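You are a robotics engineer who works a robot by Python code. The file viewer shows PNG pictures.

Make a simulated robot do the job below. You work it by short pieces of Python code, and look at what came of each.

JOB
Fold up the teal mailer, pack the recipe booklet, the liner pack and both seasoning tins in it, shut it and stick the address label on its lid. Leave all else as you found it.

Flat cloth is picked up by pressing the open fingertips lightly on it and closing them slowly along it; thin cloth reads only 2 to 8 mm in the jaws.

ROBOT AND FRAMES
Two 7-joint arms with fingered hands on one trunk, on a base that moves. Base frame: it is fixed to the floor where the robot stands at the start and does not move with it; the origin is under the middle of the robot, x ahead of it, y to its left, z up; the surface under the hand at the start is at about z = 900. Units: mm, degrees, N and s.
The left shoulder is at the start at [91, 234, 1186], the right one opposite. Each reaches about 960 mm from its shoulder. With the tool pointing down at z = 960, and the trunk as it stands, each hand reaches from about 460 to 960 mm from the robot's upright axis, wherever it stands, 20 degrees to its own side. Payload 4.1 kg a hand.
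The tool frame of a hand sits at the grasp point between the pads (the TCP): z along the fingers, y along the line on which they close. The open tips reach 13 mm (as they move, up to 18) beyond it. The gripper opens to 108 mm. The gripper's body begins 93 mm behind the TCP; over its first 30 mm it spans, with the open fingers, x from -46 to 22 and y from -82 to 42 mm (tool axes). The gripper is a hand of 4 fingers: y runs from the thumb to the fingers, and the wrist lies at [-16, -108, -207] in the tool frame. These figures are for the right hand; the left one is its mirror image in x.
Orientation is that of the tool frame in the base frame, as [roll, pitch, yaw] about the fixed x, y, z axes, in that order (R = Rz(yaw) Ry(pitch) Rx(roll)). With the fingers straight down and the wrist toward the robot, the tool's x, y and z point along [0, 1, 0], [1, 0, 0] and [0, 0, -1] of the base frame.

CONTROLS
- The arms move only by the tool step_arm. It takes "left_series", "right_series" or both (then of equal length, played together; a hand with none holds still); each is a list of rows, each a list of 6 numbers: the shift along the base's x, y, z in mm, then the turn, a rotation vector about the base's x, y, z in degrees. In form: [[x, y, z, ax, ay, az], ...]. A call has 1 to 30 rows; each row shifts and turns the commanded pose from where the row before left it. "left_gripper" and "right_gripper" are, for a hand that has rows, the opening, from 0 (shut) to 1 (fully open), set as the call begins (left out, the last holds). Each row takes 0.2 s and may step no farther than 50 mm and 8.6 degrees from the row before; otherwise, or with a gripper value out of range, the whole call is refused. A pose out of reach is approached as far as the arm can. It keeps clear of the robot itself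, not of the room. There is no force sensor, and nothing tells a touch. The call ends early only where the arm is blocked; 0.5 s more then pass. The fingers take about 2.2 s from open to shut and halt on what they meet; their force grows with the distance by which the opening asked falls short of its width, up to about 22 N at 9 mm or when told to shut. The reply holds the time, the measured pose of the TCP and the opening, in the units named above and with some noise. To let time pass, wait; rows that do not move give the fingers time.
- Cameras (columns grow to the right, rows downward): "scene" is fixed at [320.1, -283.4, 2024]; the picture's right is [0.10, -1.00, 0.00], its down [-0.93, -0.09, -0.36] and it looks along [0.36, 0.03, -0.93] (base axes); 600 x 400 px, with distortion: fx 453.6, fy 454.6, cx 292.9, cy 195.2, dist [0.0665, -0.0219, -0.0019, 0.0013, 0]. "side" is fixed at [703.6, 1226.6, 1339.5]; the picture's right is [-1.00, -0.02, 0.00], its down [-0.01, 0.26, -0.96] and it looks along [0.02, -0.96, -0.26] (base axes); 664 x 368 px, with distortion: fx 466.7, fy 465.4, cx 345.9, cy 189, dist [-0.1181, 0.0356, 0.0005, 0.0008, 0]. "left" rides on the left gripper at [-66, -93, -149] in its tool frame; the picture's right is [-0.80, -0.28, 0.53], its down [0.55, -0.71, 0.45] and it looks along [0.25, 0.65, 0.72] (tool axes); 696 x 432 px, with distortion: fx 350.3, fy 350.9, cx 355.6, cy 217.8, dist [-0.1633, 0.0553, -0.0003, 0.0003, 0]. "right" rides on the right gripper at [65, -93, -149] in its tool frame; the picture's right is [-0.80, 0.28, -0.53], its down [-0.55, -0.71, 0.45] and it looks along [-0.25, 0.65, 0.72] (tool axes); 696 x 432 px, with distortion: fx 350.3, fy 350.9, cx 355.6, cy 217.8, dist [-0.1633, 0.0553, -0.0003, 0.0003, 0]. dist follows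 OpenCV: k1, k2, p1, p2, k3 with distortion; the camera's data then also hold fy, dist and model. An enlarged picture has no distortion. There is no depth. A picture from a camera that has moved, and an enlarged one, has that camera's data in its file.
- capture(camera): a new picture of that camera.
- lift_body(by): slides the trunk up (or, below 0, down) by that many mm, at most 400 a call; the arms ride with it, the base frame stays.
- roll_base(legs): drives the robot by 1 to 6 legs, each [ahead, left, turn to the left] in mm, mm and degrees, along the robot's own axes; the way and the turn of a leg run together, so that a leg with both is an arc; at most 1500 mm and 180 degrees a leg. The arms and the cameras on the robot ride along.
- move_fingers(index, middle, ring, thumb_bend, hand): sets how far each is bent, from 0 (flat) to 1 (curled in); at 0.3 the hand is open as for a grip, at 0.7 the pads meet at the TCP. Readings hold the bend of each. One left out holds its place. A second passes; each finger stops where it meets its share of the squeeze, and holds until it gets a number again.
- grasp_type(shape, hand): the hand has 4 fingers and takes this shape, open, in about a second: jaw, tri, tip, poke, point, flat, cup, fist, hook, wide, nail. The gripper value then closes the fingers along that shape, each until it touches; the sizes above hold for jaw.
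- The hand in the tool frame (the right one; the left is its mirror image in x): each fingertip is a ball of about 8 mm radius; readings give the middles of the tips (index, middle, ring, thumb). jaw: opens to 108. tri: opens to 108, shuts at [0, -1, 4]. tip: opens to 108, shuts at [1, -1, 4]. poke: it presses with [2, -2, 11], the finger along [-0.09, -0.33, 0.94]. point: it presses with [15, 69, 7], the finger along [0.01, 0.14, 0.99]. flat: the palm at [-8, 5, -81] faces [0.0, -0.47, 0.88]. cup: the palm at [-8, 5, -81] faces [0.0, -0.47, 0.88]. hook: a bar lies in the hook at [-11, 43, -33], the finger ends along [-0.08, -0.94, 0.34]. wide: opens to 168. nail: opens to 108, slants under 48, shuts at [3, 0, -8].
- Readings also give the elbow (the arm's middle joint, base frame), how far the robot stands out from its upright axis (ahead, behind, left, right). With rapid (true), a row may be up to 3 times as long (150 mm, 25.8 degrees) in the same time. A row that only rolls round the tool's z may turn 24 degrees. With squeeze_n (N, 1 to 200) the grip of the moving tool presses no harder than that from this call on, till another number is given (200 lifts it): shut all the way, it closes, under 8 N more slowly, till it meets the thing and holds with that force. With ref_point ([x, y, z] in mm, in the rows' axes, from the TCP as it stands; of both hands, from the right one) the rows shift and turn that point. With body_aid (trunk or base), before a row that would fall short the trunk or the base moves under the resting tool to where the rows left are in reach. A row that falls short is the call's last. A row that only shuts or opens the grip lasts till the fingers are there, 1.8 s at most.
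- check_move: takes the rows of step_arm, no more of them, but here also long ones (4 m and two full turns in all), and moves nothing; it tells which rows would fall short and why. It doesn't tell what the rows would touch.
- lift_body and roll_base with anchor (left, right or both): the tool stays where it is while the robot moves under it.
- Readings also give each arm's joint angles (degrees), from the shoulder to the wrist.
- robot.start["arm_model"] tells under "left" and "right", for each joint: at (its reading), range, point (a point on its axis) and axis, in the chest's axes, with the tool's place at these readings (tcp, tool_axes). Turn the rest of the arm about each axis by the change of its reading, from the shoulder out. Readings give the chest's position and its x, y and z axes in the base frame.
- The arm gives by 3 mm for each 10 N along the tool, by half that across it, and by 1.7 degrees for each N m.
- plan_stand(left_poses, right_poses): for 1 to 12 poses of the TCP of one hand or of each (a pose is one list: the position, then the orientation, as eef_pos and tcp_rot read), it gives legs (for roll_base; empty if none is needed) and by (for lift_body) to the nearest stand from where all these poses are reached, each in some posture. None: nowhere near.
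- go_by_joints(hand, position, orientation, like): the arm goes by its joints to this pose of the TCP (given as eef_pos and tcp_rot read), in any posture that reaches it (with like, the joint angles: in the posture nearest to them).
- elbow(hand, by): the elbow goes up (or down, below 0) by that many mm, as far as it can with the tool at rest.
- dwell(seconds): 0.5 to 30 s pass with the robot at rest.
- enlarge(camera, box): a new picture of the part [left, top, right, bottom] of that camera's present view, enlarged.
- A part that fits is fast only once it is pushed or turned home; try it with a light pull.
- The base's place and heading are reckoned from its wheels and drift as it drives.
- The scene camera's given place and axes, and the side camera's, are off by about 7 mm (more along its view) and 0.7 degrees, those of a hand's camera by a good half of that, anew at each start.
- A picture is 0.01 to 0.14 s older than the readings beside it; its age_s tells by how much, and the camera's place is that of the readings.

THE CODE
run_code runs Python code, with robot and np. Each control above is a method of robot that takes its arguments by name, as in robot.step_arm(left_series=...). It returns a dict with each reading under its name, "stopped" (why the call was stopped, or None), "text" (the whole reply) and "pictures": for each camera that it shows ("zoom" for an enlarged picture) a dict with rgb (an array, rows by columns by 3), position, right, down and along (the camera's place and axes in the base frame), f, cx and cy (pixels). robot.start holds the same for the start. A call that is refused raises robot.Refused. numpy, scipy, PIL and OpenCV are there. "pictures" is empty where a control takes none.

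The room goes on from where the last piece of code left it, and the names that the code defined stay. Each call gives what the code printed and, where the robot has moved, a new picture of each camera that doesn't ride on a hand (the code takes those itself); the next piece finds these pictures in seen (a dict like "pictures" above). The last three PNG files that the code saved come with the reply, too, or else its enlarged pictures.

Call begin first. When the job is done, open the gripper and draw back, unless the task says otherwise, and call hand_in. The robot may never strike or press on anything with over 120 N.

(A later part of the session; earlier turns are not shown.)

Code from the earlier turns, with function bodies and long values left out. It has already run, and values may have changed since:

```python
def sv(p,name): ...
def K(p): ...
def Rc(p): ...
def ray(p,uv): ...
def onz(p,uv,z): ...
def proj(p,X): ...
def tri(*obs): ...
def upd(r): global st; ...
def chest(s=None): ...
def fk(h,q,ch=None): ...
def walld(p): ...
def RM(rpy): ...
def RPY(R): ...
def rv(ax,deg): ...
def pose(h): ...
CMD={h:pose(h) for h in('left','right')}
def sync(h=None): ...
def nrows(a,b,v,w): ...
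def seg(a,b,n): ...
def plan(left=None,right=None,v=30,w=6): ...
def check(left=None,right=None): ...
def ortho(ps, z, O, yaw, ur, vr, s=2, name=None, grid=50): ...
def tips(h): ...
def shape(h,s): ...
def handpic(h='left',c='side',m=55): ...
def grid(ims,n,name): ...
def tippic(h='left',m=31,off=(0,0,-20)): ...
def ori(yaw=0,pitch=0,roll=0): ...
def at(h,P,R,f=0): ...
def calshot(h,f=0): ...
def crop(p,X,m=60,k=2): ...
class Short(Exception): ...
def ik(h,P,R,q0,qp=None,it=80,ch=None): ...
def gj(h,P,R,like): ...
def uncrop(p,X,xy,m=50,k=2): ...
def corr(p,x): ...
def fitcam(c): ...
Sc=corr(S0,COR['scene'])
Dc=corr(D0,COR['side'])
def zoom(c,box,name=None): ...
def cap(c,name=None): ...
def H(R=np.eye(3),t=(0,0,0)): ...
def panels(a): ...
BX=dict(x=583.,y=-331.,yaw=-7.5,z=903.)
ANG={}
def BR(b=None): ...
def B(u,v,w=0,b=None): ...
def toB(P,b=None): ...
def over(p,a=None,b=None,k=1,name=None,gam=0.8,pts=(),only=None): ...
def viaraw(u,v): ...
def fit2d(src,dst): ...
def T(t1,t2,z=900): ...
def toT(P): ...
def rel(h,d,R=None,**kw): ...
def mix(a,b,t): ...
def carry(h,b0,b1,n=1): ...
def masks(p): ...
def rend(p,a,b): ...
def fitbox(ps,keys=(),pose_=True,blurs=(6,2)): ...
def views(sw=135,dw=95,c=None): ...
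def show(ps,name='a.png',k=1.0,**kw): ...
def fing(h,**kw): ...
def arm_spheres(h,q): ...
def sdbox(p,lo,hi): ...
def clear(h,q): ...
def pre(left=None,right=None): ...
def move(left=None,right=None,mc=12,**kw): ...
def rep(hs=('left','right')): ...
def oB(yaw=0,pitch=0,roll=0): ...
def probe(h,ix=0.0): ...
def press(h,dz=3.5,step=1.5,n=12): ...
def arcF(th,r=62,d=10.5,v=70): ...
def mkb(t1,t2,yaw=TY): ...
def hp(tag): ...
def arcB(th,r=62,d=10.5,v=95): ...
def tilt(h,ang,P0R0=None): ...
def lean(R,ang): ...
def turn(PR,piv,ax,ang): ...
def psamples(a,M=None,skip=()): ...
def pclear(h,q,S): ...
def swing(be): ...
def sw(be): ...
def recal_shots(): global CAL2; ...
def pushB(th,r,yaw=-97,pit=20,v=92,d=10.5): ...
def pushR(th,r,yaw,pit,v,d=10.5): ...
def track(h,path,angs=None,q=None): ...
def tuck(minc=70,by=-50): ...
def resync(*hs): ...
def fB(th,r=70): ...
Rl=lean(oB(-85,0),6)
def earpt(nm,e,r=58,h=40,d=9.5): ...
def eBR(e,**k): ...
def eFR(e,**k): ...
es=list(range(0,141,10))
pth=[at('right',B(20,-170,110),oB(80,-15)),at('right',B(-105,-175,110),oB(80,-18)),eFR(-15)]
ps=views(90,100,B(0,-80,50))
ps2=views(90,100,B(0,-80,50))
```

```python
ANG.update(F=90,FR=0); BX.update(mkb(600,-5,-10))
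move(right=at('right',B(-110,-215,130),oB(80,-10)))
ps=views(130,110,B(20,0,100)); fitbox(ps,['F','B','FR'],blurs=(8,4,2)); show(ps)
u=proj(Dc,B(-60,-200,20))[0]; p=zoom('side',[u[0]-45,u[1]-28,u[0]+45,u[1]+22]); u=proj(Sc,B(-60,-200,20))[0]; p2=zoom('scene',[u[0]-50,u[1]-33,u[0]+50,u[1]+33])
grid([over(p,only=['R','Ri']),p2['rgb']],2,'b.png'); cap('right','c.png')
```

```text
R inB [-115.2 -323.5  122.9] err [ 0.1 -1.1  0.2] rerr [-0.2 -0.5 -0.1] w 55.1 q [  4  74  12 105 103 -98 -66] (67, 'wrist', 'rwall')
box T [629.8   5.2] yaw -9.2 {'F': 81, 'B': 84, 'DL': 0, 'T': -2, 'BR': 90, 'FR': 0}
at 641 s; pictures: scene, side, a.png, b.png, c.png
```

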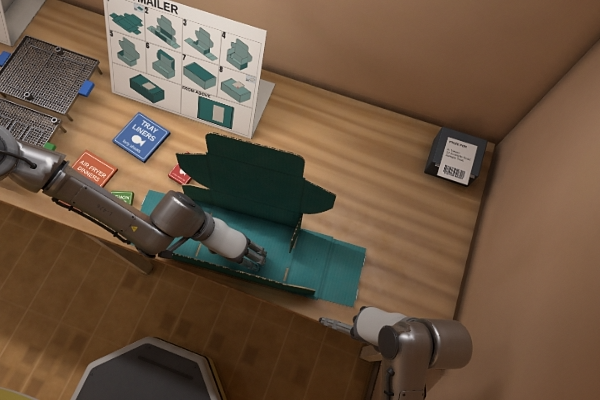

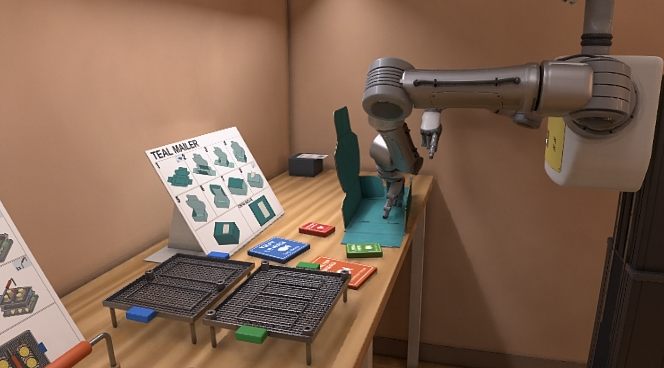

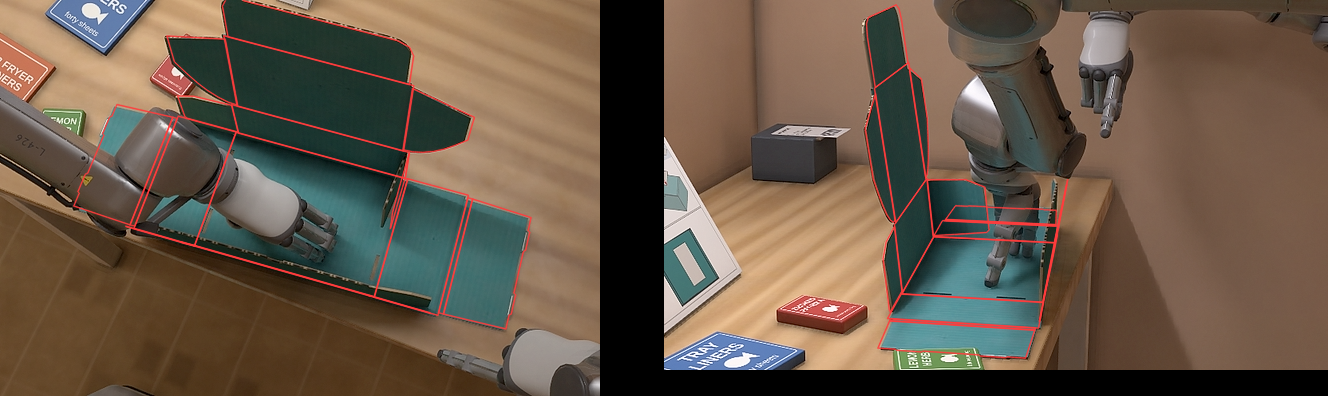

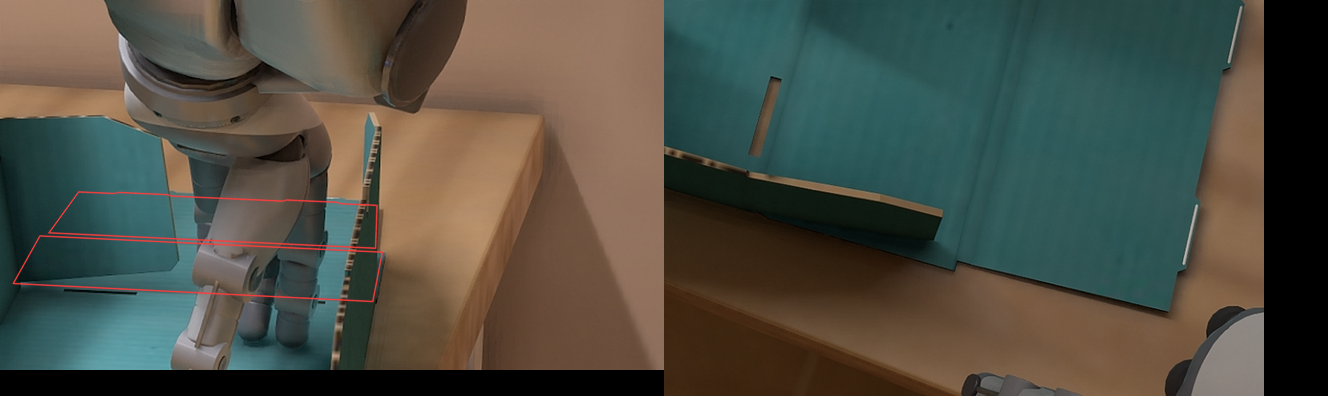

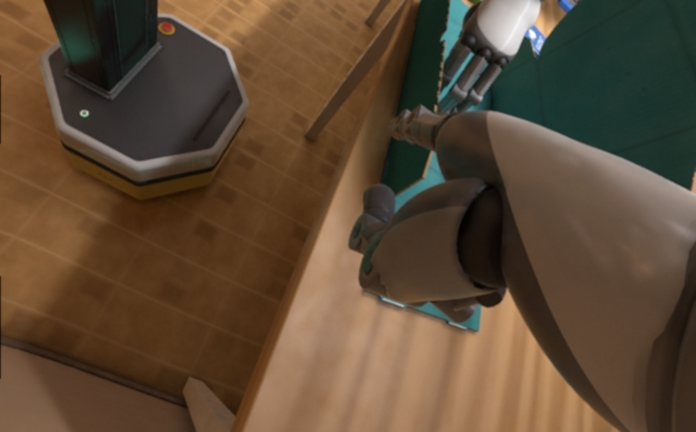

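```python
ANG.update(F=92,FR=7)
rel('left',[0,0,22],v=10); Rl=lean(oB(-85,0),5)
move(left=(B(-3,35,24),Rl),v=15); press('left',7.5,n=20)
ps=views(130,110,B(20,0,100)); fitbox(ps,['B'],blurs=(4,2))
def eFR(e,h=None,**k):
    h=h or 16+max(0,min(e-50,50))*0.6
    return at('right',earpt('FR',e,h=h,r=62,**k),oB(80-0.08*max(e,0),-18))
ANG['F']=88
move(right=[at('right',B(-108,-178,90),oB(80,-18)),eFR(-10)],v=15)
move(right=[eFR(e) for e in range(0,41,10)],v=5,w=3)
ANG['FR']=40; ps=views(90,100,B(0,-80,50)); show(ps); rep(['left'])
```

```text
L inB [-33.8  22.   25.7] err [0.5 0.2 0.2] rerr [0.  0.3 0.1] w 104.5 q [  95   18 -110   98   68  -16   21] (108, 'palm', 'table')
L inB [-4.3 34.7 22.9] err [-1.3 -0.1 -1.1] rerr [0.1 0.2 0. ] w 104.5 q [  88   21 -104   97   56  -26   35] (107, 'palm', 'table')
press 13 8.20000000000016 [ 9.6 10.6 13.9  9. ]
box T [628.1   6.5] yaw -9.0 {'F': 92, 'B': 83, 'DL': 0, 'T': -2, 'BR': 90, 'FR': 7}
R inB [-106.7 -284.4   23.1] err [ 1.   0.2 -0.6] rerr [-0.  -0.3 -0.1] w 55.1 q [ 11  66  -7 106  86 -91 -62] (94, 'elbow', 'rwall')
R inB [ -61.1 -278.6   21.9] err [-0.1 -0.1 -1.8] rerr [-0.1 -0.2  0.2] w 54.3 q [ 19  62 -12 100  83 -92 -60] (96, 'palm', 'table')
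L inB [-1.7 32.8 11.5] err [-0.5 -0.7  8.5] rerr [-1.1  0.1 -0.1] w 101.1 q [  86   21 -103   96   53  -26   35] (92, 'palm', 'table')
at 659 s; pictures: scene, side, a.png
```

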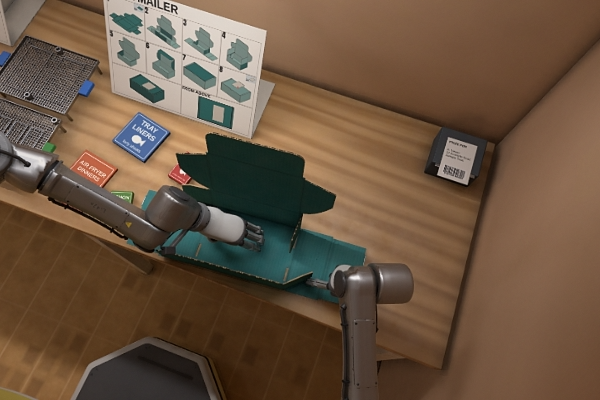

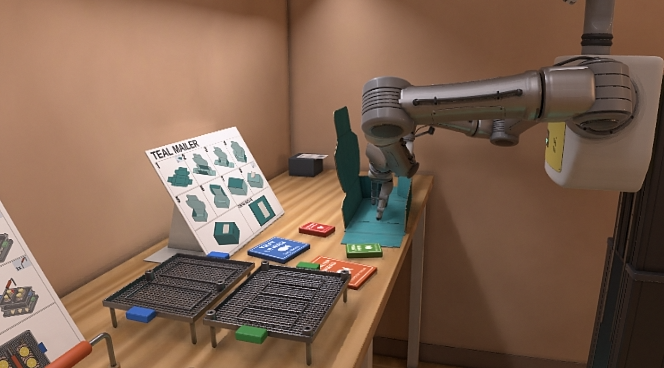

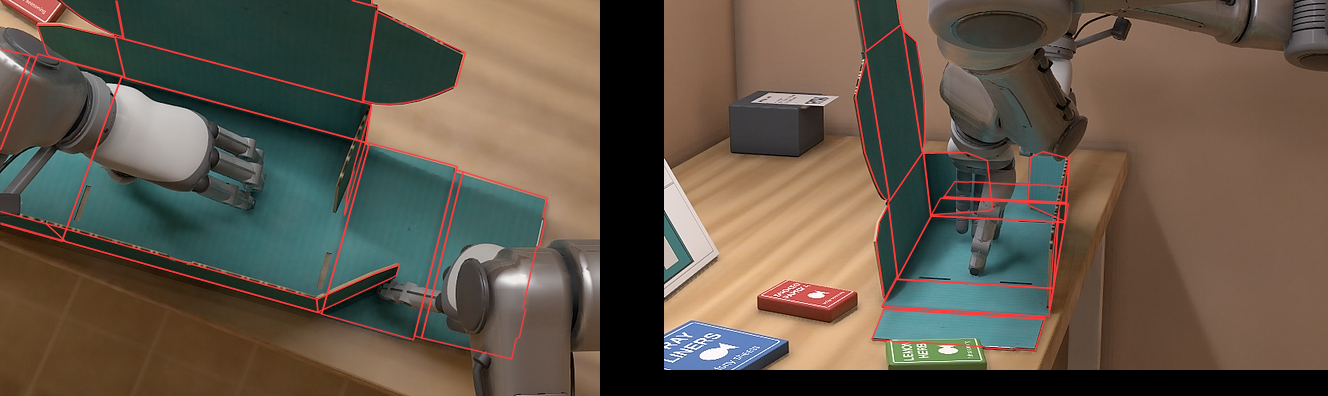

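```python
move(right=[eFR(e) for e in range(50,141,10)],v=7,w=3)
ANG['FR']=137; ps=views(70,100,B(0,-80,50))
move(right=[eFR(e) for e in range(130,59,-10)],v=12,w=3)
ANG['FR']=90; ps2=views(70,100,B(0,-80,50)); grid([ps[0]['rgb'],over(ps2[0])],2,'a.png'); cap('left','c.png')
```

```text
R inB [ -61.7 -179.9   54.7] err [ 0.6 -0.9  0.7] rerr [ 0.2 -0.2 -0.5] w 52.5 q [ 21  60 -14 115  79 -93 -35] (121, 'elbow', 'rwall')
R inB [ -56.3 -258.9   29.7] err [-0.6 -1.2 -0.6] rerr [-0.1 -0.3 -0.1] w 54.7 q [ 20  61 -13 102  81 -92 -54] (102, 'palm', 'table')
at 669 s; pictures: scene, side, a.png, c.png
```

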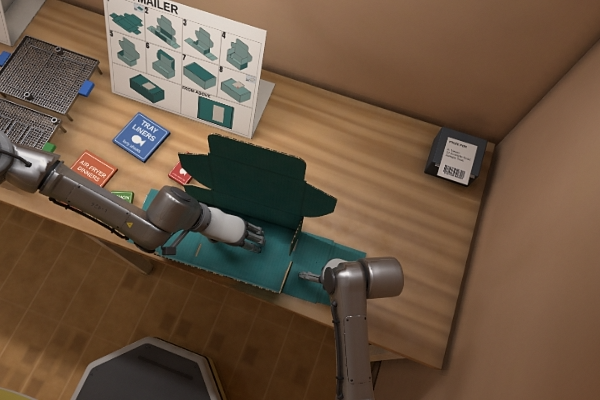

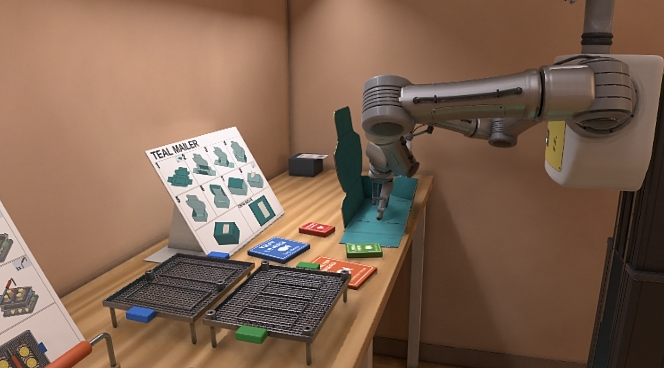

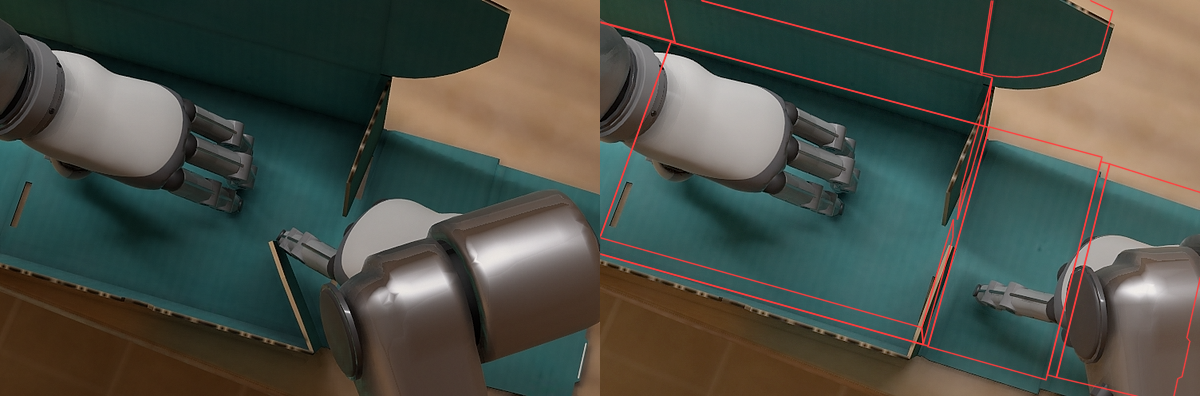

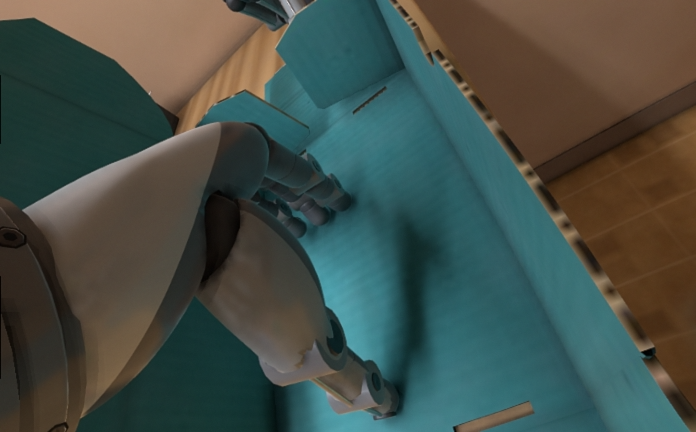

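```python
ANG.update(F=79,BR=96)
move(right=at('right',B(-20,-170,150),oB(80,-10)))
rel('left',[0,0,140],v=20); move(left=(B(-10,290,170),oB(-75,0)))
shape('right','jaw'); probe('left')
ps=views(130,110,B(20,0,100)); fitbox(ps,['B','T'],blurs=(4,2)); show(ps)
Rh=lean(oB(87,0),5)
move(right=(B(-3,-28,130),Rh)); move(right=(B(-3,-28,22),Rh),v=20); press('right',7.5,n=20)
u=proj(Sc,B(0,100,40))[0]; over(zoom('scene',[u[0]-75,u[1]-50,u[0]+75,u[1]+50]),name='b.png')
```

```text
R inB [ -25.7 -277.7  141.3] err [-0.4 -0.5 -0.8] rerr [-0.  -0.3 -0. ] w 54.7 q [  32   67  -10   93   98 -100  -61] (103, 'elbow', 'rwall')
L inB [ -1.9  32.8 142.5] err [-0.7 -0.7 -0.5] rerr [0.1 0.2 0. ] w 103.5 q [ 102   26 -101  104   73  -27   31] (224, 'palm', 'table')
L inB [-11.4 289.9 171.2] err [-1.4  0.2  1.2] rerr [-0.  -0.   0.1] w 103.5 q [ 102   64 -109  131   74  -25   26] (251, 'palm', 'table')
[[-12.8, 105.0, -27.4], [11.2, -7.6, -56.0], [26.8, -10.1, -68.2], [-11.0, 34.2, -29.0]]
box T [624.9   5.8] yaw -10.5 {'F': 79, 'B': 83, 'DL': 0, 'T': -2, 'BR': 96, 'FR': 90}
R inB [ -1.4 -26.4 129.2] err [ 1.9  1.3 -0.8] rerr [-0.1 -0.2 -0.1] w 104.0 q [ 34  52 -17 116  92 -88 -40] (163, 'elbow', 'rwall')
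R inB [ -1.7 -29.   22.3] err [ 1.1 -1.2  0.3] rerr [-0.  -0.2  0. ] w 104.0 q [ 27  48 -22 111  83 -81 -49] (105, 'palm', 'table')
R inB [ -0.4 -27.8   9.7] err [ 2.6 -0.3  8.7] rerr [ 1.3 -1.1 -0.1] w 102.8 q [ 26  48 -22 110  84 -79 -51] (93, 'palm', 'table')
Traceback (most recent call last):
  File "code32", line 6, in press
    rel(h,[0,0,-step],quiet=True)
    ~~~^^^^^^^^^^^^^^^^^^^^^^^^^^
  File "code20", line 8, in rel
    def rel(h,d,R=None,**kw): return move(**{h:(CMD[h][0]+np.array(d,float),R)},**kw)
                                     ~~~~^^^^^^^^^^^^^^^^^^^^^^^^^^^^^^^^^^^^^^^^^^^^
  File "code29", line 32, in move
    return _move(left,right,**kw)
  File "code14", line 25, in move
    raise Short('off')
Short: off
at 693 s; pictures: scene, side, a.png
```

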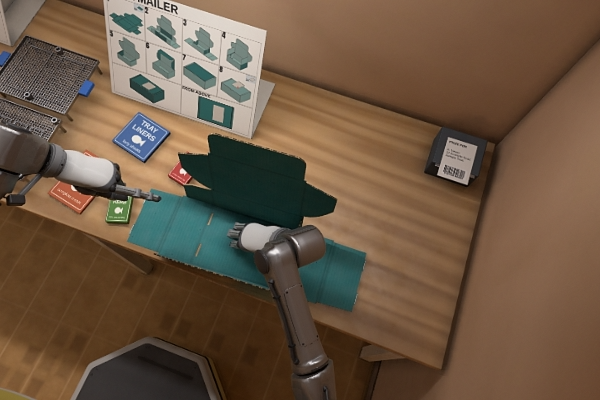

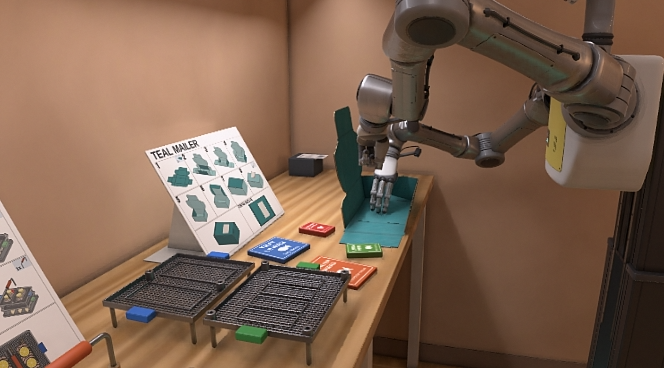

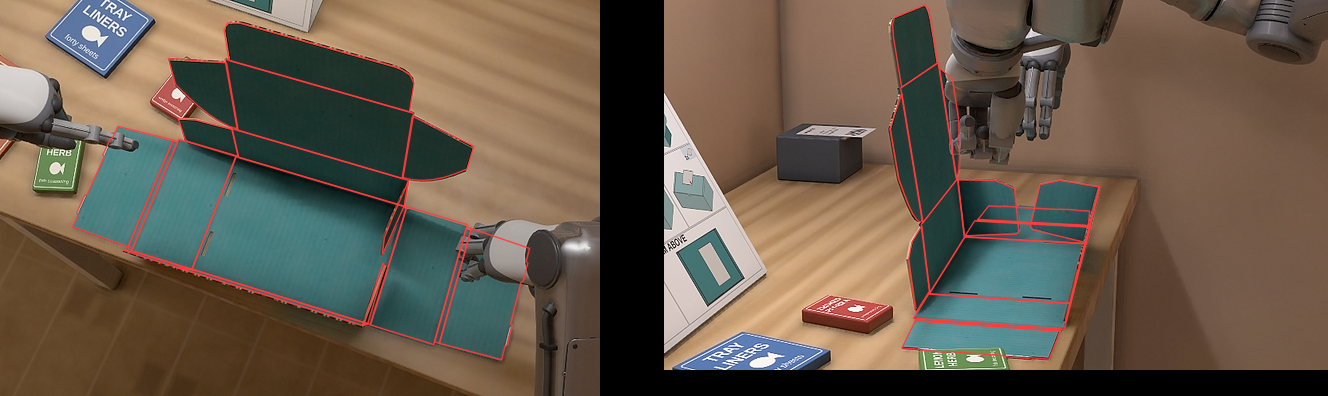

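```python
P,R=pose('right'); CMD['right']=(P-np.array([2.6,-0.3,8.7]),Rh)
def press(h,dz=3.5,step=1.5,n=12):
    for i in range(n):
        rel(h,[0,0,-step],quiet=True,tol=16)
        e=pose(h)[0][2]-CMD[h][0][2]
        if e>dz: break
    print('press',i,round(e,1),toB(tips(h))[:,2])
upd(robot.elbow(hand='left',by=-200)); rep(['left'])
def eBL(e,h=None,**k):
    h=h or 22+max(0,min(e-40,50))*0.4
    return at('left',earpt('BL',e,h=h,r=58,**k),oB(-92+0.25*max(e,0),-10))
es=list(range(0,141,10))
pth=[at('left',B(60,215,130),oB(-85,-10)),at('left',B(112,205,70),oB(-92,-10)),eBL(-15)]
track('left',pth+[eBL(e) for e in es[::2]],[{}]*3+[{'BL':e} for e in es[::2]])
move(left=pth[:2]); move(left=pth[2],v=15)
move(left=[eBL(e) for e in range(0,51,10)],v=5,w=3)
ANG['BL']=50; u=proj(Sc,B(0,60,40))[0]; over(zoom('scene',[u[0]-100,u[1]-66,u[0]+100,u[1]+66]),name='b.png'); cap('right','c.png')
```

```text
L inB [-16.5 291.1 170.7] err [-1.8  1.4  0.7] rerr [-0.1 -0.   0.1] w 54.6 q [ 62  58 -57 130  76 -61  14] (213, 'elbow', 'racks')
0 [ 68  51 -62 107  90 -67 -15] 0.0 (198, 'palm', 'table') (92, 'palm', 'DL')
1 [ 68  41 -64  86  93 -68 -36] 0.0 (130, 'palm', 'card1') (78, 'palm', 'DL')
2 [ 66  36 -66  82  89 -64 -35] 0.0 (90, 'palm', 'table') (54, 'palm', 'BL')
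3 [ 65  38 -67  87  88 -64 -33] 0.0 (90, 'palm', 'table') (53, 'palm', 'BL')
4 [ 63  41 -68  96  83 -61 -21] 0.0 (90, 'palm', 'table') (55, 'palm', 'BL')
5 [ 61  43 -69 104  76 -60  -9] 0.0 (90, 'palm', 'table') (58, 'palm', 'BL')
6 [ 60  43 -69 109  69 -61   3] 0.0 (98, 'palm', 'table') (56, 'palm', 'DL')
7 [ 60  41 -70 113  64 -63  14] 0.0 (106, 'palm', 'table') (53, 'palm', 'DL')
8 [ 60  39 -70 115  58 -66  23] 0.0 (110, 'palm', 'table') (51, 'palm', 'DL')
9 [ 60  35 -70 114  54 -68  31] 0.0 (110, 'palm', 'table') (49, 'palm', 'DL')
10 [ 60  32 -71 112  51 -71  37] 0.0 (103, 'elbow', 'racks') (44, 'palm', 'DL')
L inB [127.8 313.4  62. ] err [ 0.1  1.4 -0.2] rerr [0.2 0.1 0.1] w 54.6 q [ 67  42 -63  88  92 -68 -34] (135, 'palm', 'card1')
L inB [124.2 277.7  15.8] err [-0.2 -0.9  1.6] rerr [ 0.3 -0.1  0.2] w 54.6 q [ 65  36 -66  84  88 -64 -34] (93, 'palm', 'table')
L inB [ 38.3 269.9  19.1] err [-0.5 -0.5  0.9] rerr [ 0.1 -0.1 -0.3] w 57.9 q [ 60  43 -68 108  72 -61  -2] (98, 'palm', 'table')
at 703 s; pictures: scene, side, b.png, c.png
```

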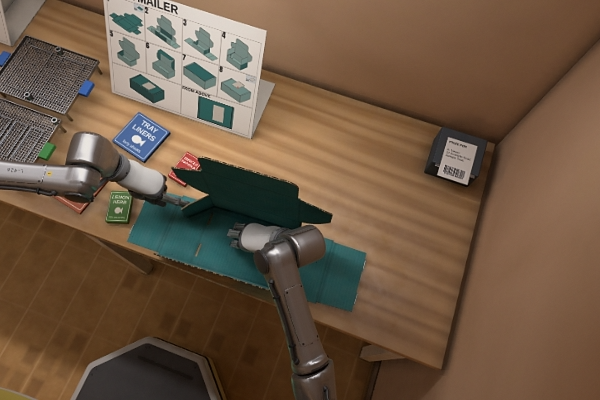

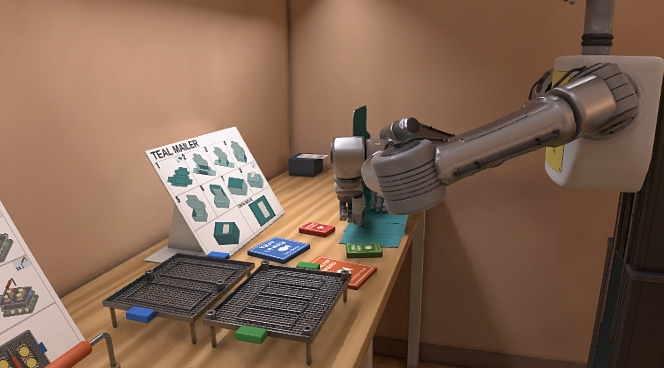

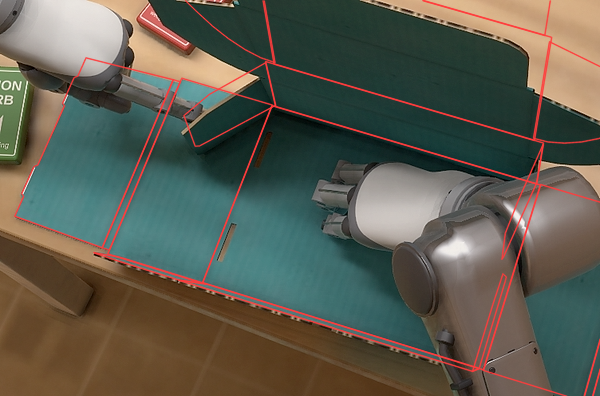

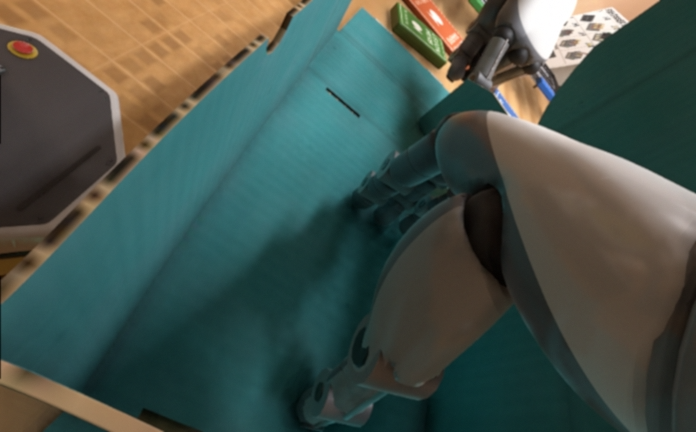

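```python
def eBL(e,h=None,**k):
    h=h or 22+max(0,min(e-40,50))*0.3
    return at('left',earpt('BL',e,h=h,r=58-max(0,min(e-60,40))*0.12,**k),oB(-92+0.25*max(e,0),-10))
ANG['B']=88
move(left=[eBL(e) for e in list(range(60,131,10))+[139]],v=7,w=3)
def top(c=None,s=80):
    u=proj(Sc,B(0,60,40) if c is None else c)[0]; return zoom('scene',[u[0]-s*1.2,u[1]-s*.8,u[0]+s*1.2,u[1]+s*.8])
p1=top()
move(left=[eBL(e) for e in range(130,59,-10)],v=12,w=3)
ANG['BL']=92; p2=top(); fitbox([p2],['B'],blurs=(4,2))
def eFL(e,h=None,**k):
    h=h or 16+max(0,min(e-50,50))*0.5
    return at('left',earpt('FL',e,h=h,r=60-max(0,min(e-60,40))*0.2,**k),oB(-80+0.08*max(e,0),-18))
ANG['F']=84
pth=[at('left',B(20,170,110),oB(-80,-15)),at('left',B(-108,178,110),oB(-80,-18)),eFL(-12)]
track('left',pth+[eFL(e) for e in es[::4]],[{}]*3+[{'FL':e} for e in es[::4]])
move(left=pth[:2]); move(left=pth[2],v=15)
move(left=[eFL(e) for e in range(0,41,10)],v=5,w=3)
ANG['FL']=40; p3=top(); grid([p1['rgb'],over(p2),over(p3)],2,'a.png')
```

```text
L inB [-11.5 180.7  25.4] err [-0.7 -0.9 -0.7] rerr [ 0.1 -0.1 -0.1] w 53.4 q [ 58  32 -70 114  49 -72  37] (94, 'elbow', 'racks')
L inB [ 30.3 260.2  21.4] err [-0.6 -0.6  0.4] rerr [ 0.2 -0.1 -0.1] w 54.4 q [ 60  42 -69 110  69 -62   3] (100, 'palm', 'table')
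box T [627.5   4. ] yaw -9.7 {'F': 79, 'B': 81, 'DL': 0, 'T': -2, 'BR': 96, 'FR': 90, 'BL': 92}
0 [ 68  46 -65 116  79 -71   5] 0.0 (185, 'palm', 'table') (69, 'palm', 'DL')
1 [ 66  49 -68 138  72 -77  25] 0.0 (188, 'palm', 'table') (128, 'palm', 'FL')
2 [ 57  45 -75 132  58 -73  22] 0.0 (94, 'palm', 'table') (46, 'palm', 'FL')
3 [ 58  46 -75 131  60 -72  20] 0.0 (94, 'palm', 'table') (46, 'palm', 'FL')
4 [ 59  44 -73 125  62 -71  19] 0.0 (94, 'palm', 'table') (52, 'palm', 'FL')
5 [ 62  40 -72 121  63 -73  23] 0.0 (109, 'palm', 'table') (65, 'palm', 'FL')
6 [ 64  35 -73 120  61 -76  30] 0.0 (119, 'palm', 'table') (61, 'palm', 'F')
L inB [-114.1  285.7  115.8] err [-1.3  0.1 -1.5] rerr [-0.2 -0.  -0. ] w 54.4 q [ 66  49 -67 139  71 -77  26] (187, 'elbow', 'racks')
L inB [-108.7  281.8   22.8] err [ 0.9 -0.8 -0.5] rerr [-0.2  0.1 -0.1] w 54.4 q [ 57  45 -74 133  58 -73  22] (98, 'palm', 'table')
L inB [-63.1 278.9  23. ] err [-0.1  1.5 -0.3] rerr [-0.2 -0.1 -0.2] w 56.4 q [ 59  45 -73 126  62 -71  19] (98, 'palm', 'table')
at 720 s; pictures: scene, side, a.png
```

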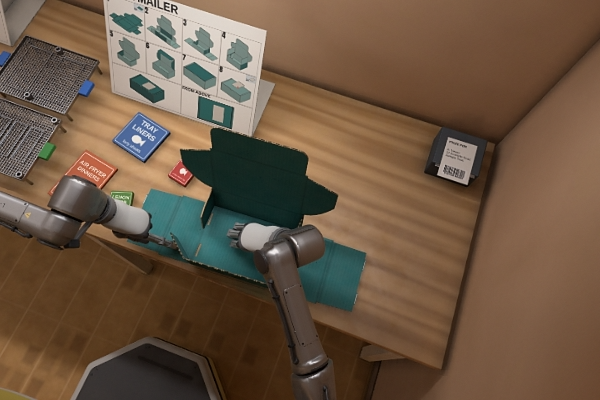

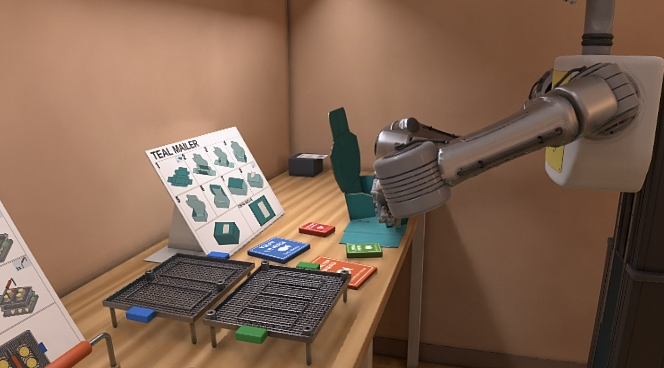

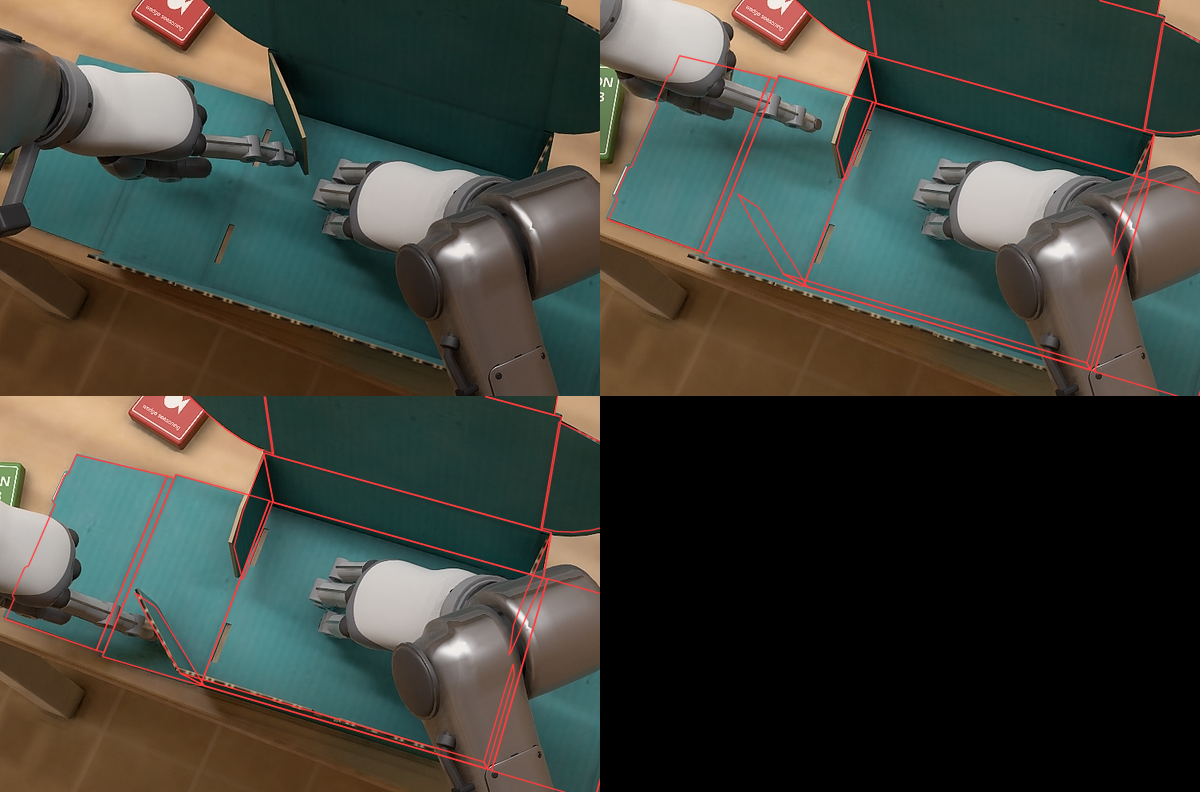

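```python
move(left=[eFL(e) for e in list(range(50,131,10))+[141]],v=7,w=3); p1=top()
move(left=[eFL(e) for e in range(130,59,-10)],v=12,w=3)
move(left=at('left',B(-20,230,160),oB(-75,-10)))
upd(robot.elbow(hand='left',by=120)); rep(['left'])
ANG.update(FL=91,BL=89,F=80); ps=views(110,100,B(20,0,80)); fitbox(ps,['B','T'],blurs=(4,2)); grid([p1['rgb']]+[over(p) for p in ps],2,'a.png')
```

```text
L inB [-69.4 191.7  48.6] err [ 0.6  0.4 -0.1] rerr [ 0.2  0.  -0. ] w 57.6 q [ 64  32 -73 121  59 -78  35] (122, 'palm', 'table')
L inB [-55.9 265.3  26.1] err [-0.8 -1.8  1. ] rerr [-0.3  0.1 -0. ] w 54.4 q [ 60  43 -73 124  62 -72  21] (101, 'palm', 'table')
L inB [-37.  335.9 151.5] err [-0.8 -0.7 -0.1] rerr [-0.4  0.2 -0.3] w 54.4 q [ 63  61 -59 133  80 -68  13] (227, 'elbow', 'racks')
L inB [-36.5 334.8 151.5] err [-0.5 -1.8 -0.1] rerr [-0.1  0.2 -0.2] w 54.4 q [ 89  66 -92 133  82 -45  17] (231, 'palm', 'table')
box T [625.1   6.2] yaw -10.5 {'F': 80, 'B': 80, 'DL': 0, 'T': -3, 'BR': 96, 'FR': 90, 'BL': 89, 'FL': 91}
at 731 s; pictures: scene, side, a.png
```

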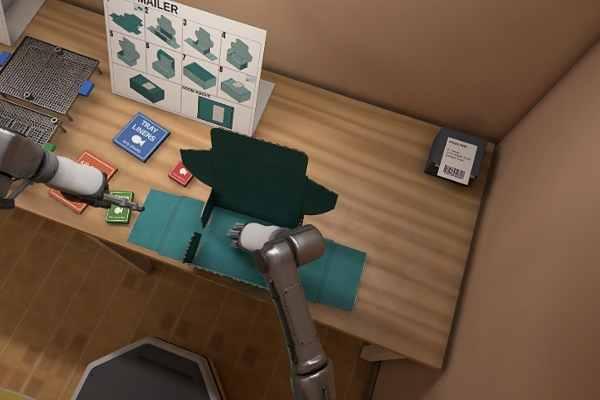

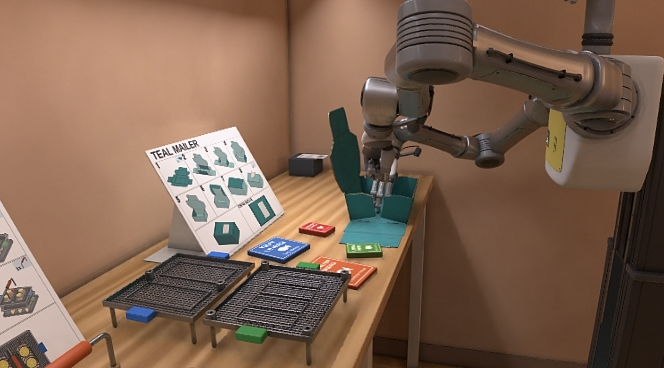

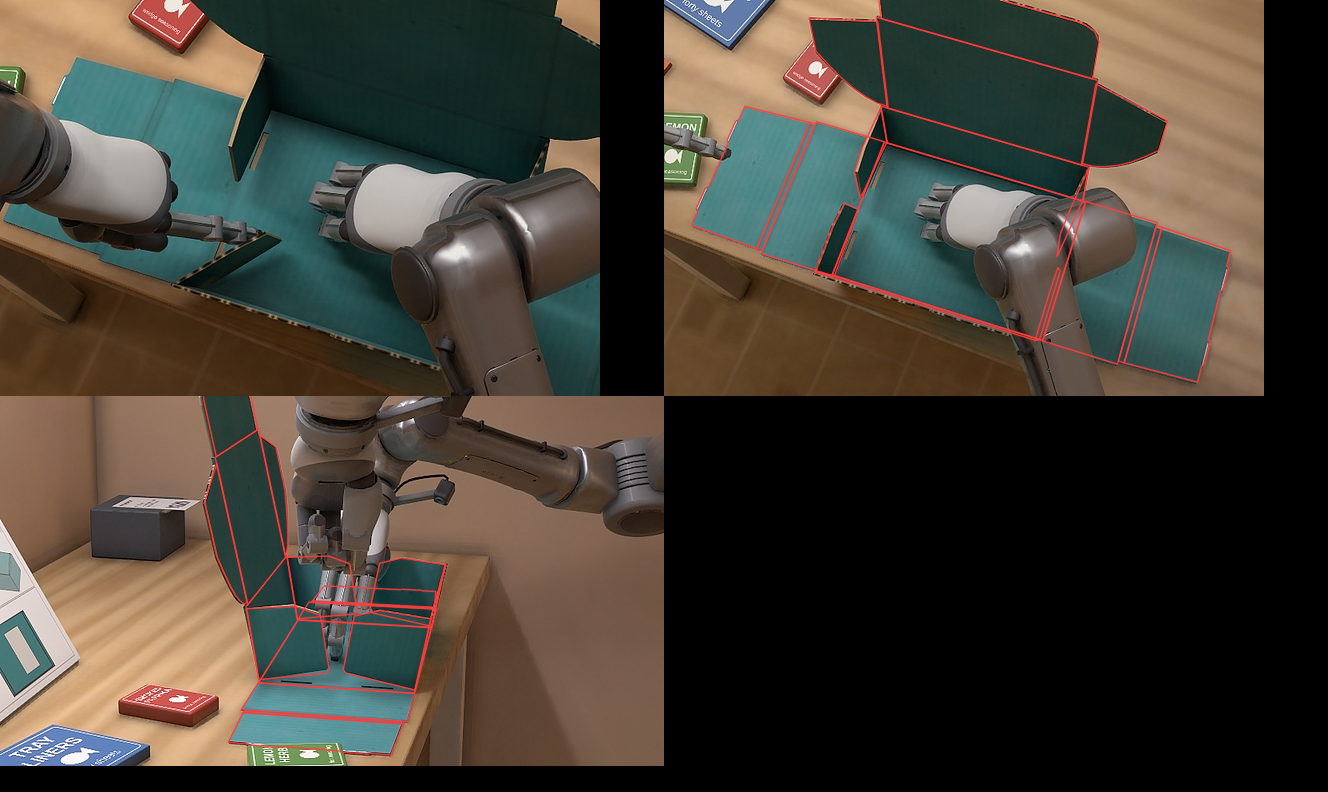

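```python
rel('right',[0,0,13],v=6)
Rp=lean(oB(82.6,0),-5)
move(right=(B(-40,-10,15),Rp),v=10); print(toB(tips('right')))
t=toB(tips('right')); du=-72.5-(t[0,0]+t[3,0])/2
move(right=(CMD['right'][0]+BR()@[du,0,0],None),v=6); print(toB(tips('right')))
b=mkb(578,0,-14); move(right=carry('right',BX,b,3),v=6,w=1); BX.update(b)
ps=views(130,110,B(20,0,100)); fitbox(ps,['B','T'],blurs=(5,2)); show(ps)
```

```text
R inB [ -2.4 -27.   13.1] err [ 1.   1.2 -0.9] rerr [ 0.  -0.1 -0.1] w 103.8 q [ 26  48 -23 111  82 -80 -49] (95, 'palm', 'table')
R inB [-39.3  -8.5  14.5] err [ 0.9  1.4 -0.5] rerr [-0.  -0.2 -0.1] w 103.9 q [ 26  48 -24 114  85 -84 -37] (95, 'palm', 'table')
[[-40.5  53.5  11.7]
 [-21.4  52.2   9.3]
 [ -5.   49.7  11.5]
 [-40.6 -70.2  12.6]]
R inB [-71.7  -7.2  15.3] err [0.8 2.7 0.3] rerr [-0.  -0.3 -0. ] w 103.9 q [ 22  50 -23 120  84 -83 -35] (95, 'palm', 'table')
[[-73.   54.8  12.5]
 [-53.9  53.5  10.1]
 [-37.5  51.1  12.4]
 [-72.9 -68.9  13.4]]
R inB [-119.3   -8.    14.6] err [ 0.7  0.9 -0.4] rerr [ 0.1 -0.2  0.2] w 103.9 q [ 15  52 -20 129  82 -81 -30] (95, 'palm', 'table')
box T [580.1   1.4] yaw -13.9 {'F': 80, 'B': 81, 'DL': 0, 'T': 0, 'BR': 96, 'FR': 90, 'BL': 89, 'FL': 91}
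at 739 s; pictures: scene, side, a.png
```

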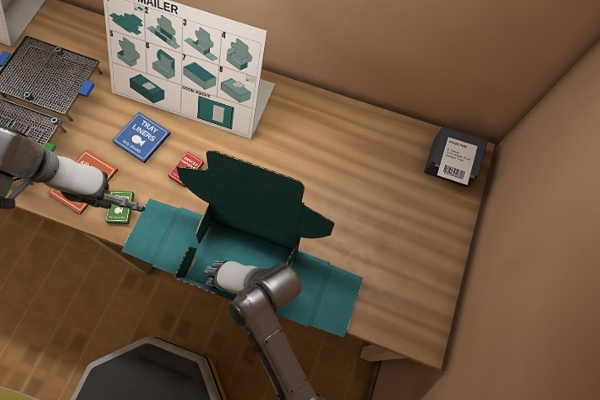

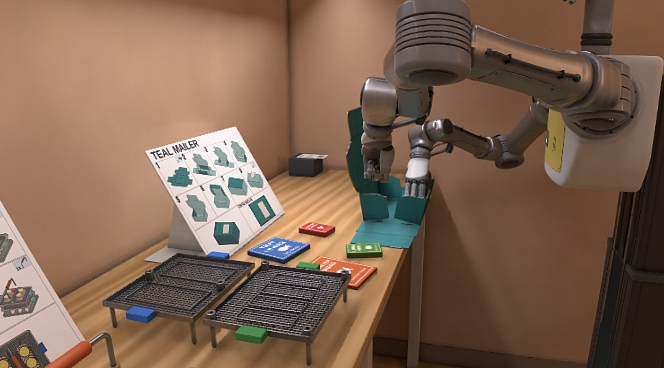

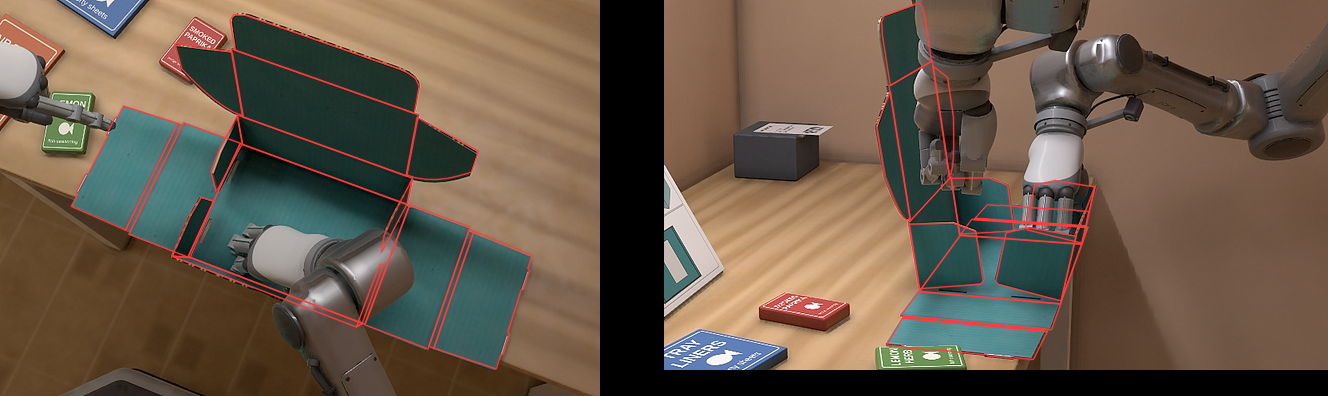

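```python
b=mkb(569,1,-14); move(right=carry('right',BX,b,1),v=5,w=1); BX.update(b)
Rh=lean(oB(87,0),3)
move(right=(B(0,-42,20),Rh),v=12); press('right',7,n=20)
ps=views(130,110,B(20,0,100)); fitbox(ps,['B'],blurs=(4,2))
def sidept(s,L,r,u,d=9.5):
    t=np.radians(L); return B(u,s*(121.5+r*np.cos(t)+d*np.sin(t)),-1.5+r*np.sin(t)-d*np.cos(t))
Rs=oB(-25,28)
pth=[at('left',B(-125,260,110),oB(-45,10)),at('left',B(-115,255,-22),Rs),at('left',B(-64,236,-18),Rs)]
track('left',pth)
upd(robot.elbow(hand='left',by=-200)); rep(['left'])
track('left',pth)
```

```text
R inB [-84.3 -11.1  15.6] err [1.  0.4 0.6] rerr [ 0.1 -0.2  0.2] w 103.9 q [ 13  52 -20 131  82 -80 -29] (95, 'palm', 'table')
R inB [  1.2 -41.2  18.9] err [ 1.3  0.5 -1.1] rerr [-0.2  0.  -0. ] w 103.9 q [ 19  53 -19 120  84 -80 -43] (102, 'palm', 'table')
press 11 7.7 [ 7.7  8.1 13.2  6.3]
box T [572.1   0.3] yaw -12.6 {'F': 80, 'B': 81, 'DL': 0, 'T': 0, 'BR': 96, 'FR': 90, 'BL': 89, 'FL': 91}
0 [  45   71 -105  144  -17  -64   76] 144.3 (93, 'palm', 'table') (123, 'palm', 'Li')
1 [  20   46 -103  122  -58  -72  102] 0.0 (132, 'palm', 'table') (113, 'palm', 'Li')
2 [  25   44 -100  120  -51  -70  101] 0.0 (81, 'palm', 'table') (58, 'palm', 'Li')
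L inB [  1.1 335.5 152.7] err [-1.2 -1.   1.1] rerr [ 0.  -0.1 -0. ] w 54.4 q [ 52  52 -44 132  76 -81  11] (164, 'elbow', 'racks')
0 [  1  53 -55 144   4 -75  35] 167.6 (73, 'palm', 'table') (113, 'palm', 'Li')
1 [-28  26 -49 121 -51 -28  53] 0.0 (132, 'palm', 'table') (113, 'palm', 'Li')
2 [-19  24 -51 120 -43 -35  51] 0.0 (81, 'palm', 'table') (58, 'palm', 'Li')
at 750 s; pictures: scene, side, 1164_zoom.png, 1165_zoom.png
```

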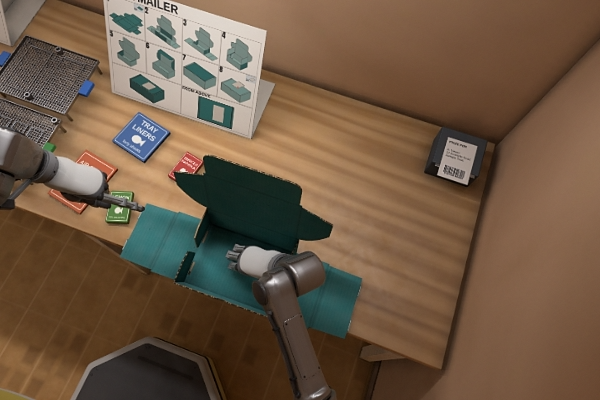

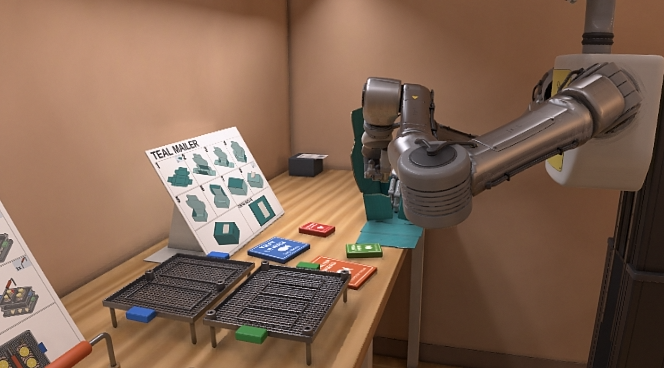

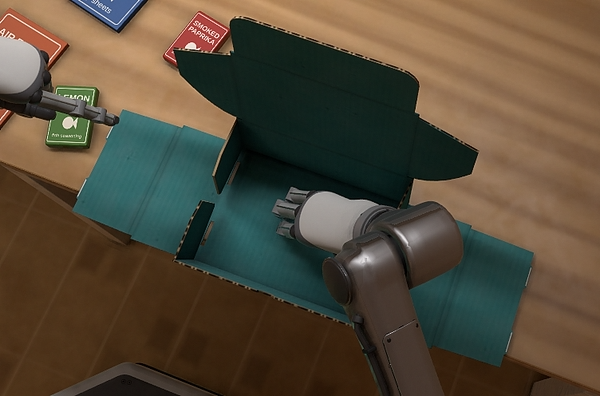

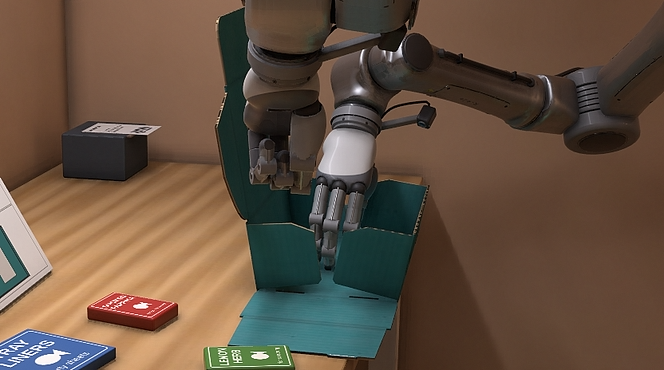

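```python
r=upd(robot.lift_body(by=140,anchor='both')); rep()
Rs=oB(-35,27)
pth=[at('left',B(-115,265,70),oB(-60,10)),at('left',B(-108,262,-22),Rs),at('left',B(-63,238,-18),Rs)]
def sL(L): return at('left',sidept(1,L,116,-63+max(0,L-20)*0.5),oB(-35-L*0.45,27-L*0.15))
track('left',pth+[sL(L) for L in(0,30,60,90)],[{}]*3+[{'L':L} for L in(0,30,60,90)])
move(left=pth[:2]); move(left=pth[2],v=12)
move(left=[sL(L) for L in range(0,41,5)],v=7,w=2)
ANG['L']=36; ps=views(130,110,B(20,60,80)); fitbox(ps,['L','Li'],blurs=(4,2)); show(ps); rep(['right'])
```

```text
L inB [  1.3 335.1 152.4] err [-1.1 -1.4  0.8] rerr [ 0.  -0.2 -0.2] w 54.4 q [ 40  48 -54 125  60 -73   4] (229, 'palm', 'table')
R inB [ -2.8 -40.    9.2] err [1.5 0.9 7.2] rerr [ 1.1 -0.9  0.3] w 101.9 q [ 13  44 -26 104  76 -70 -60] (92, 'palm', 'table')
0 [ -3  49 -52 132  22 -41   5] 0.0 (132, 'palm', 'table') (137, 'palm', 'Li')
1 [-28  18 -38 104  -2  -7   0] 0.0 (110, 'palm', 'table') (101, 'palm', 'Li')
2 [-22  14 -38 101  -2 -12   0] 0.0 (65, 'palm', 'table') (50, 'palm', 'Li')
3 [-22  14 -38 103  -2 -13   1] 0.0 (65, 'palm', 'table') (51, 'palm', 'Li')
4 [ -9  32 -47 116   9 -27   6] 0.0 (78, 'palm', 'table') (47, 'palm', 'Li')
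5 [  9  41 -56 122  25 -36   6] 0.0 (117, 'palm', 'table') (60, 'palm', 'Li')
6 [ 29  40 -64 118  43 -40   0] 0.0 (144, 'palm', 'table') (91, 'palm', 'Li')
L inB [-166.   315.8  -92.8] err [ 0.7 -2.4  0.5] rerr [-0.1  0.1 -0.2] w 54.4 q [-28  18 -38 104  -2  -8   0] (111, 'palm', 'table')
L inB [-122.7  292.   -88.5] err [-0.9 -1.8  0.8] rerr [-0.1  0.2 -0.2] w 54.4 q [-22  14 -38 102  -2 -12   0] (68, 'palm', 'table')
L inB [-96.1 292.7   4.3] err [-0.1 -1.   1. ] rerr [-0.   0.1  0.1] w 53.4 q [ -4  35 -50 120  13 -31   6] (93, 'palm', 'table')
box T [571.2  -0.4] yaw -12.7 {'F': 80, 'B': 81, 'DL': 0, 'T': 0, 'BR': 96, 'FR': 90, 'BL': 89, 'FL': 91, 'L': 42, 'Li': 2}
R inB [ -1.1 -38.7   9.6] err [2.4 1.4 7.6] rerr [ 1.1 -1.1  0.1] w 101.1 q [ 14  44 -26 104  76 -70 -60] (92, 'palm', 'table')
at 763 s; pictures: scene, side, a.png
```

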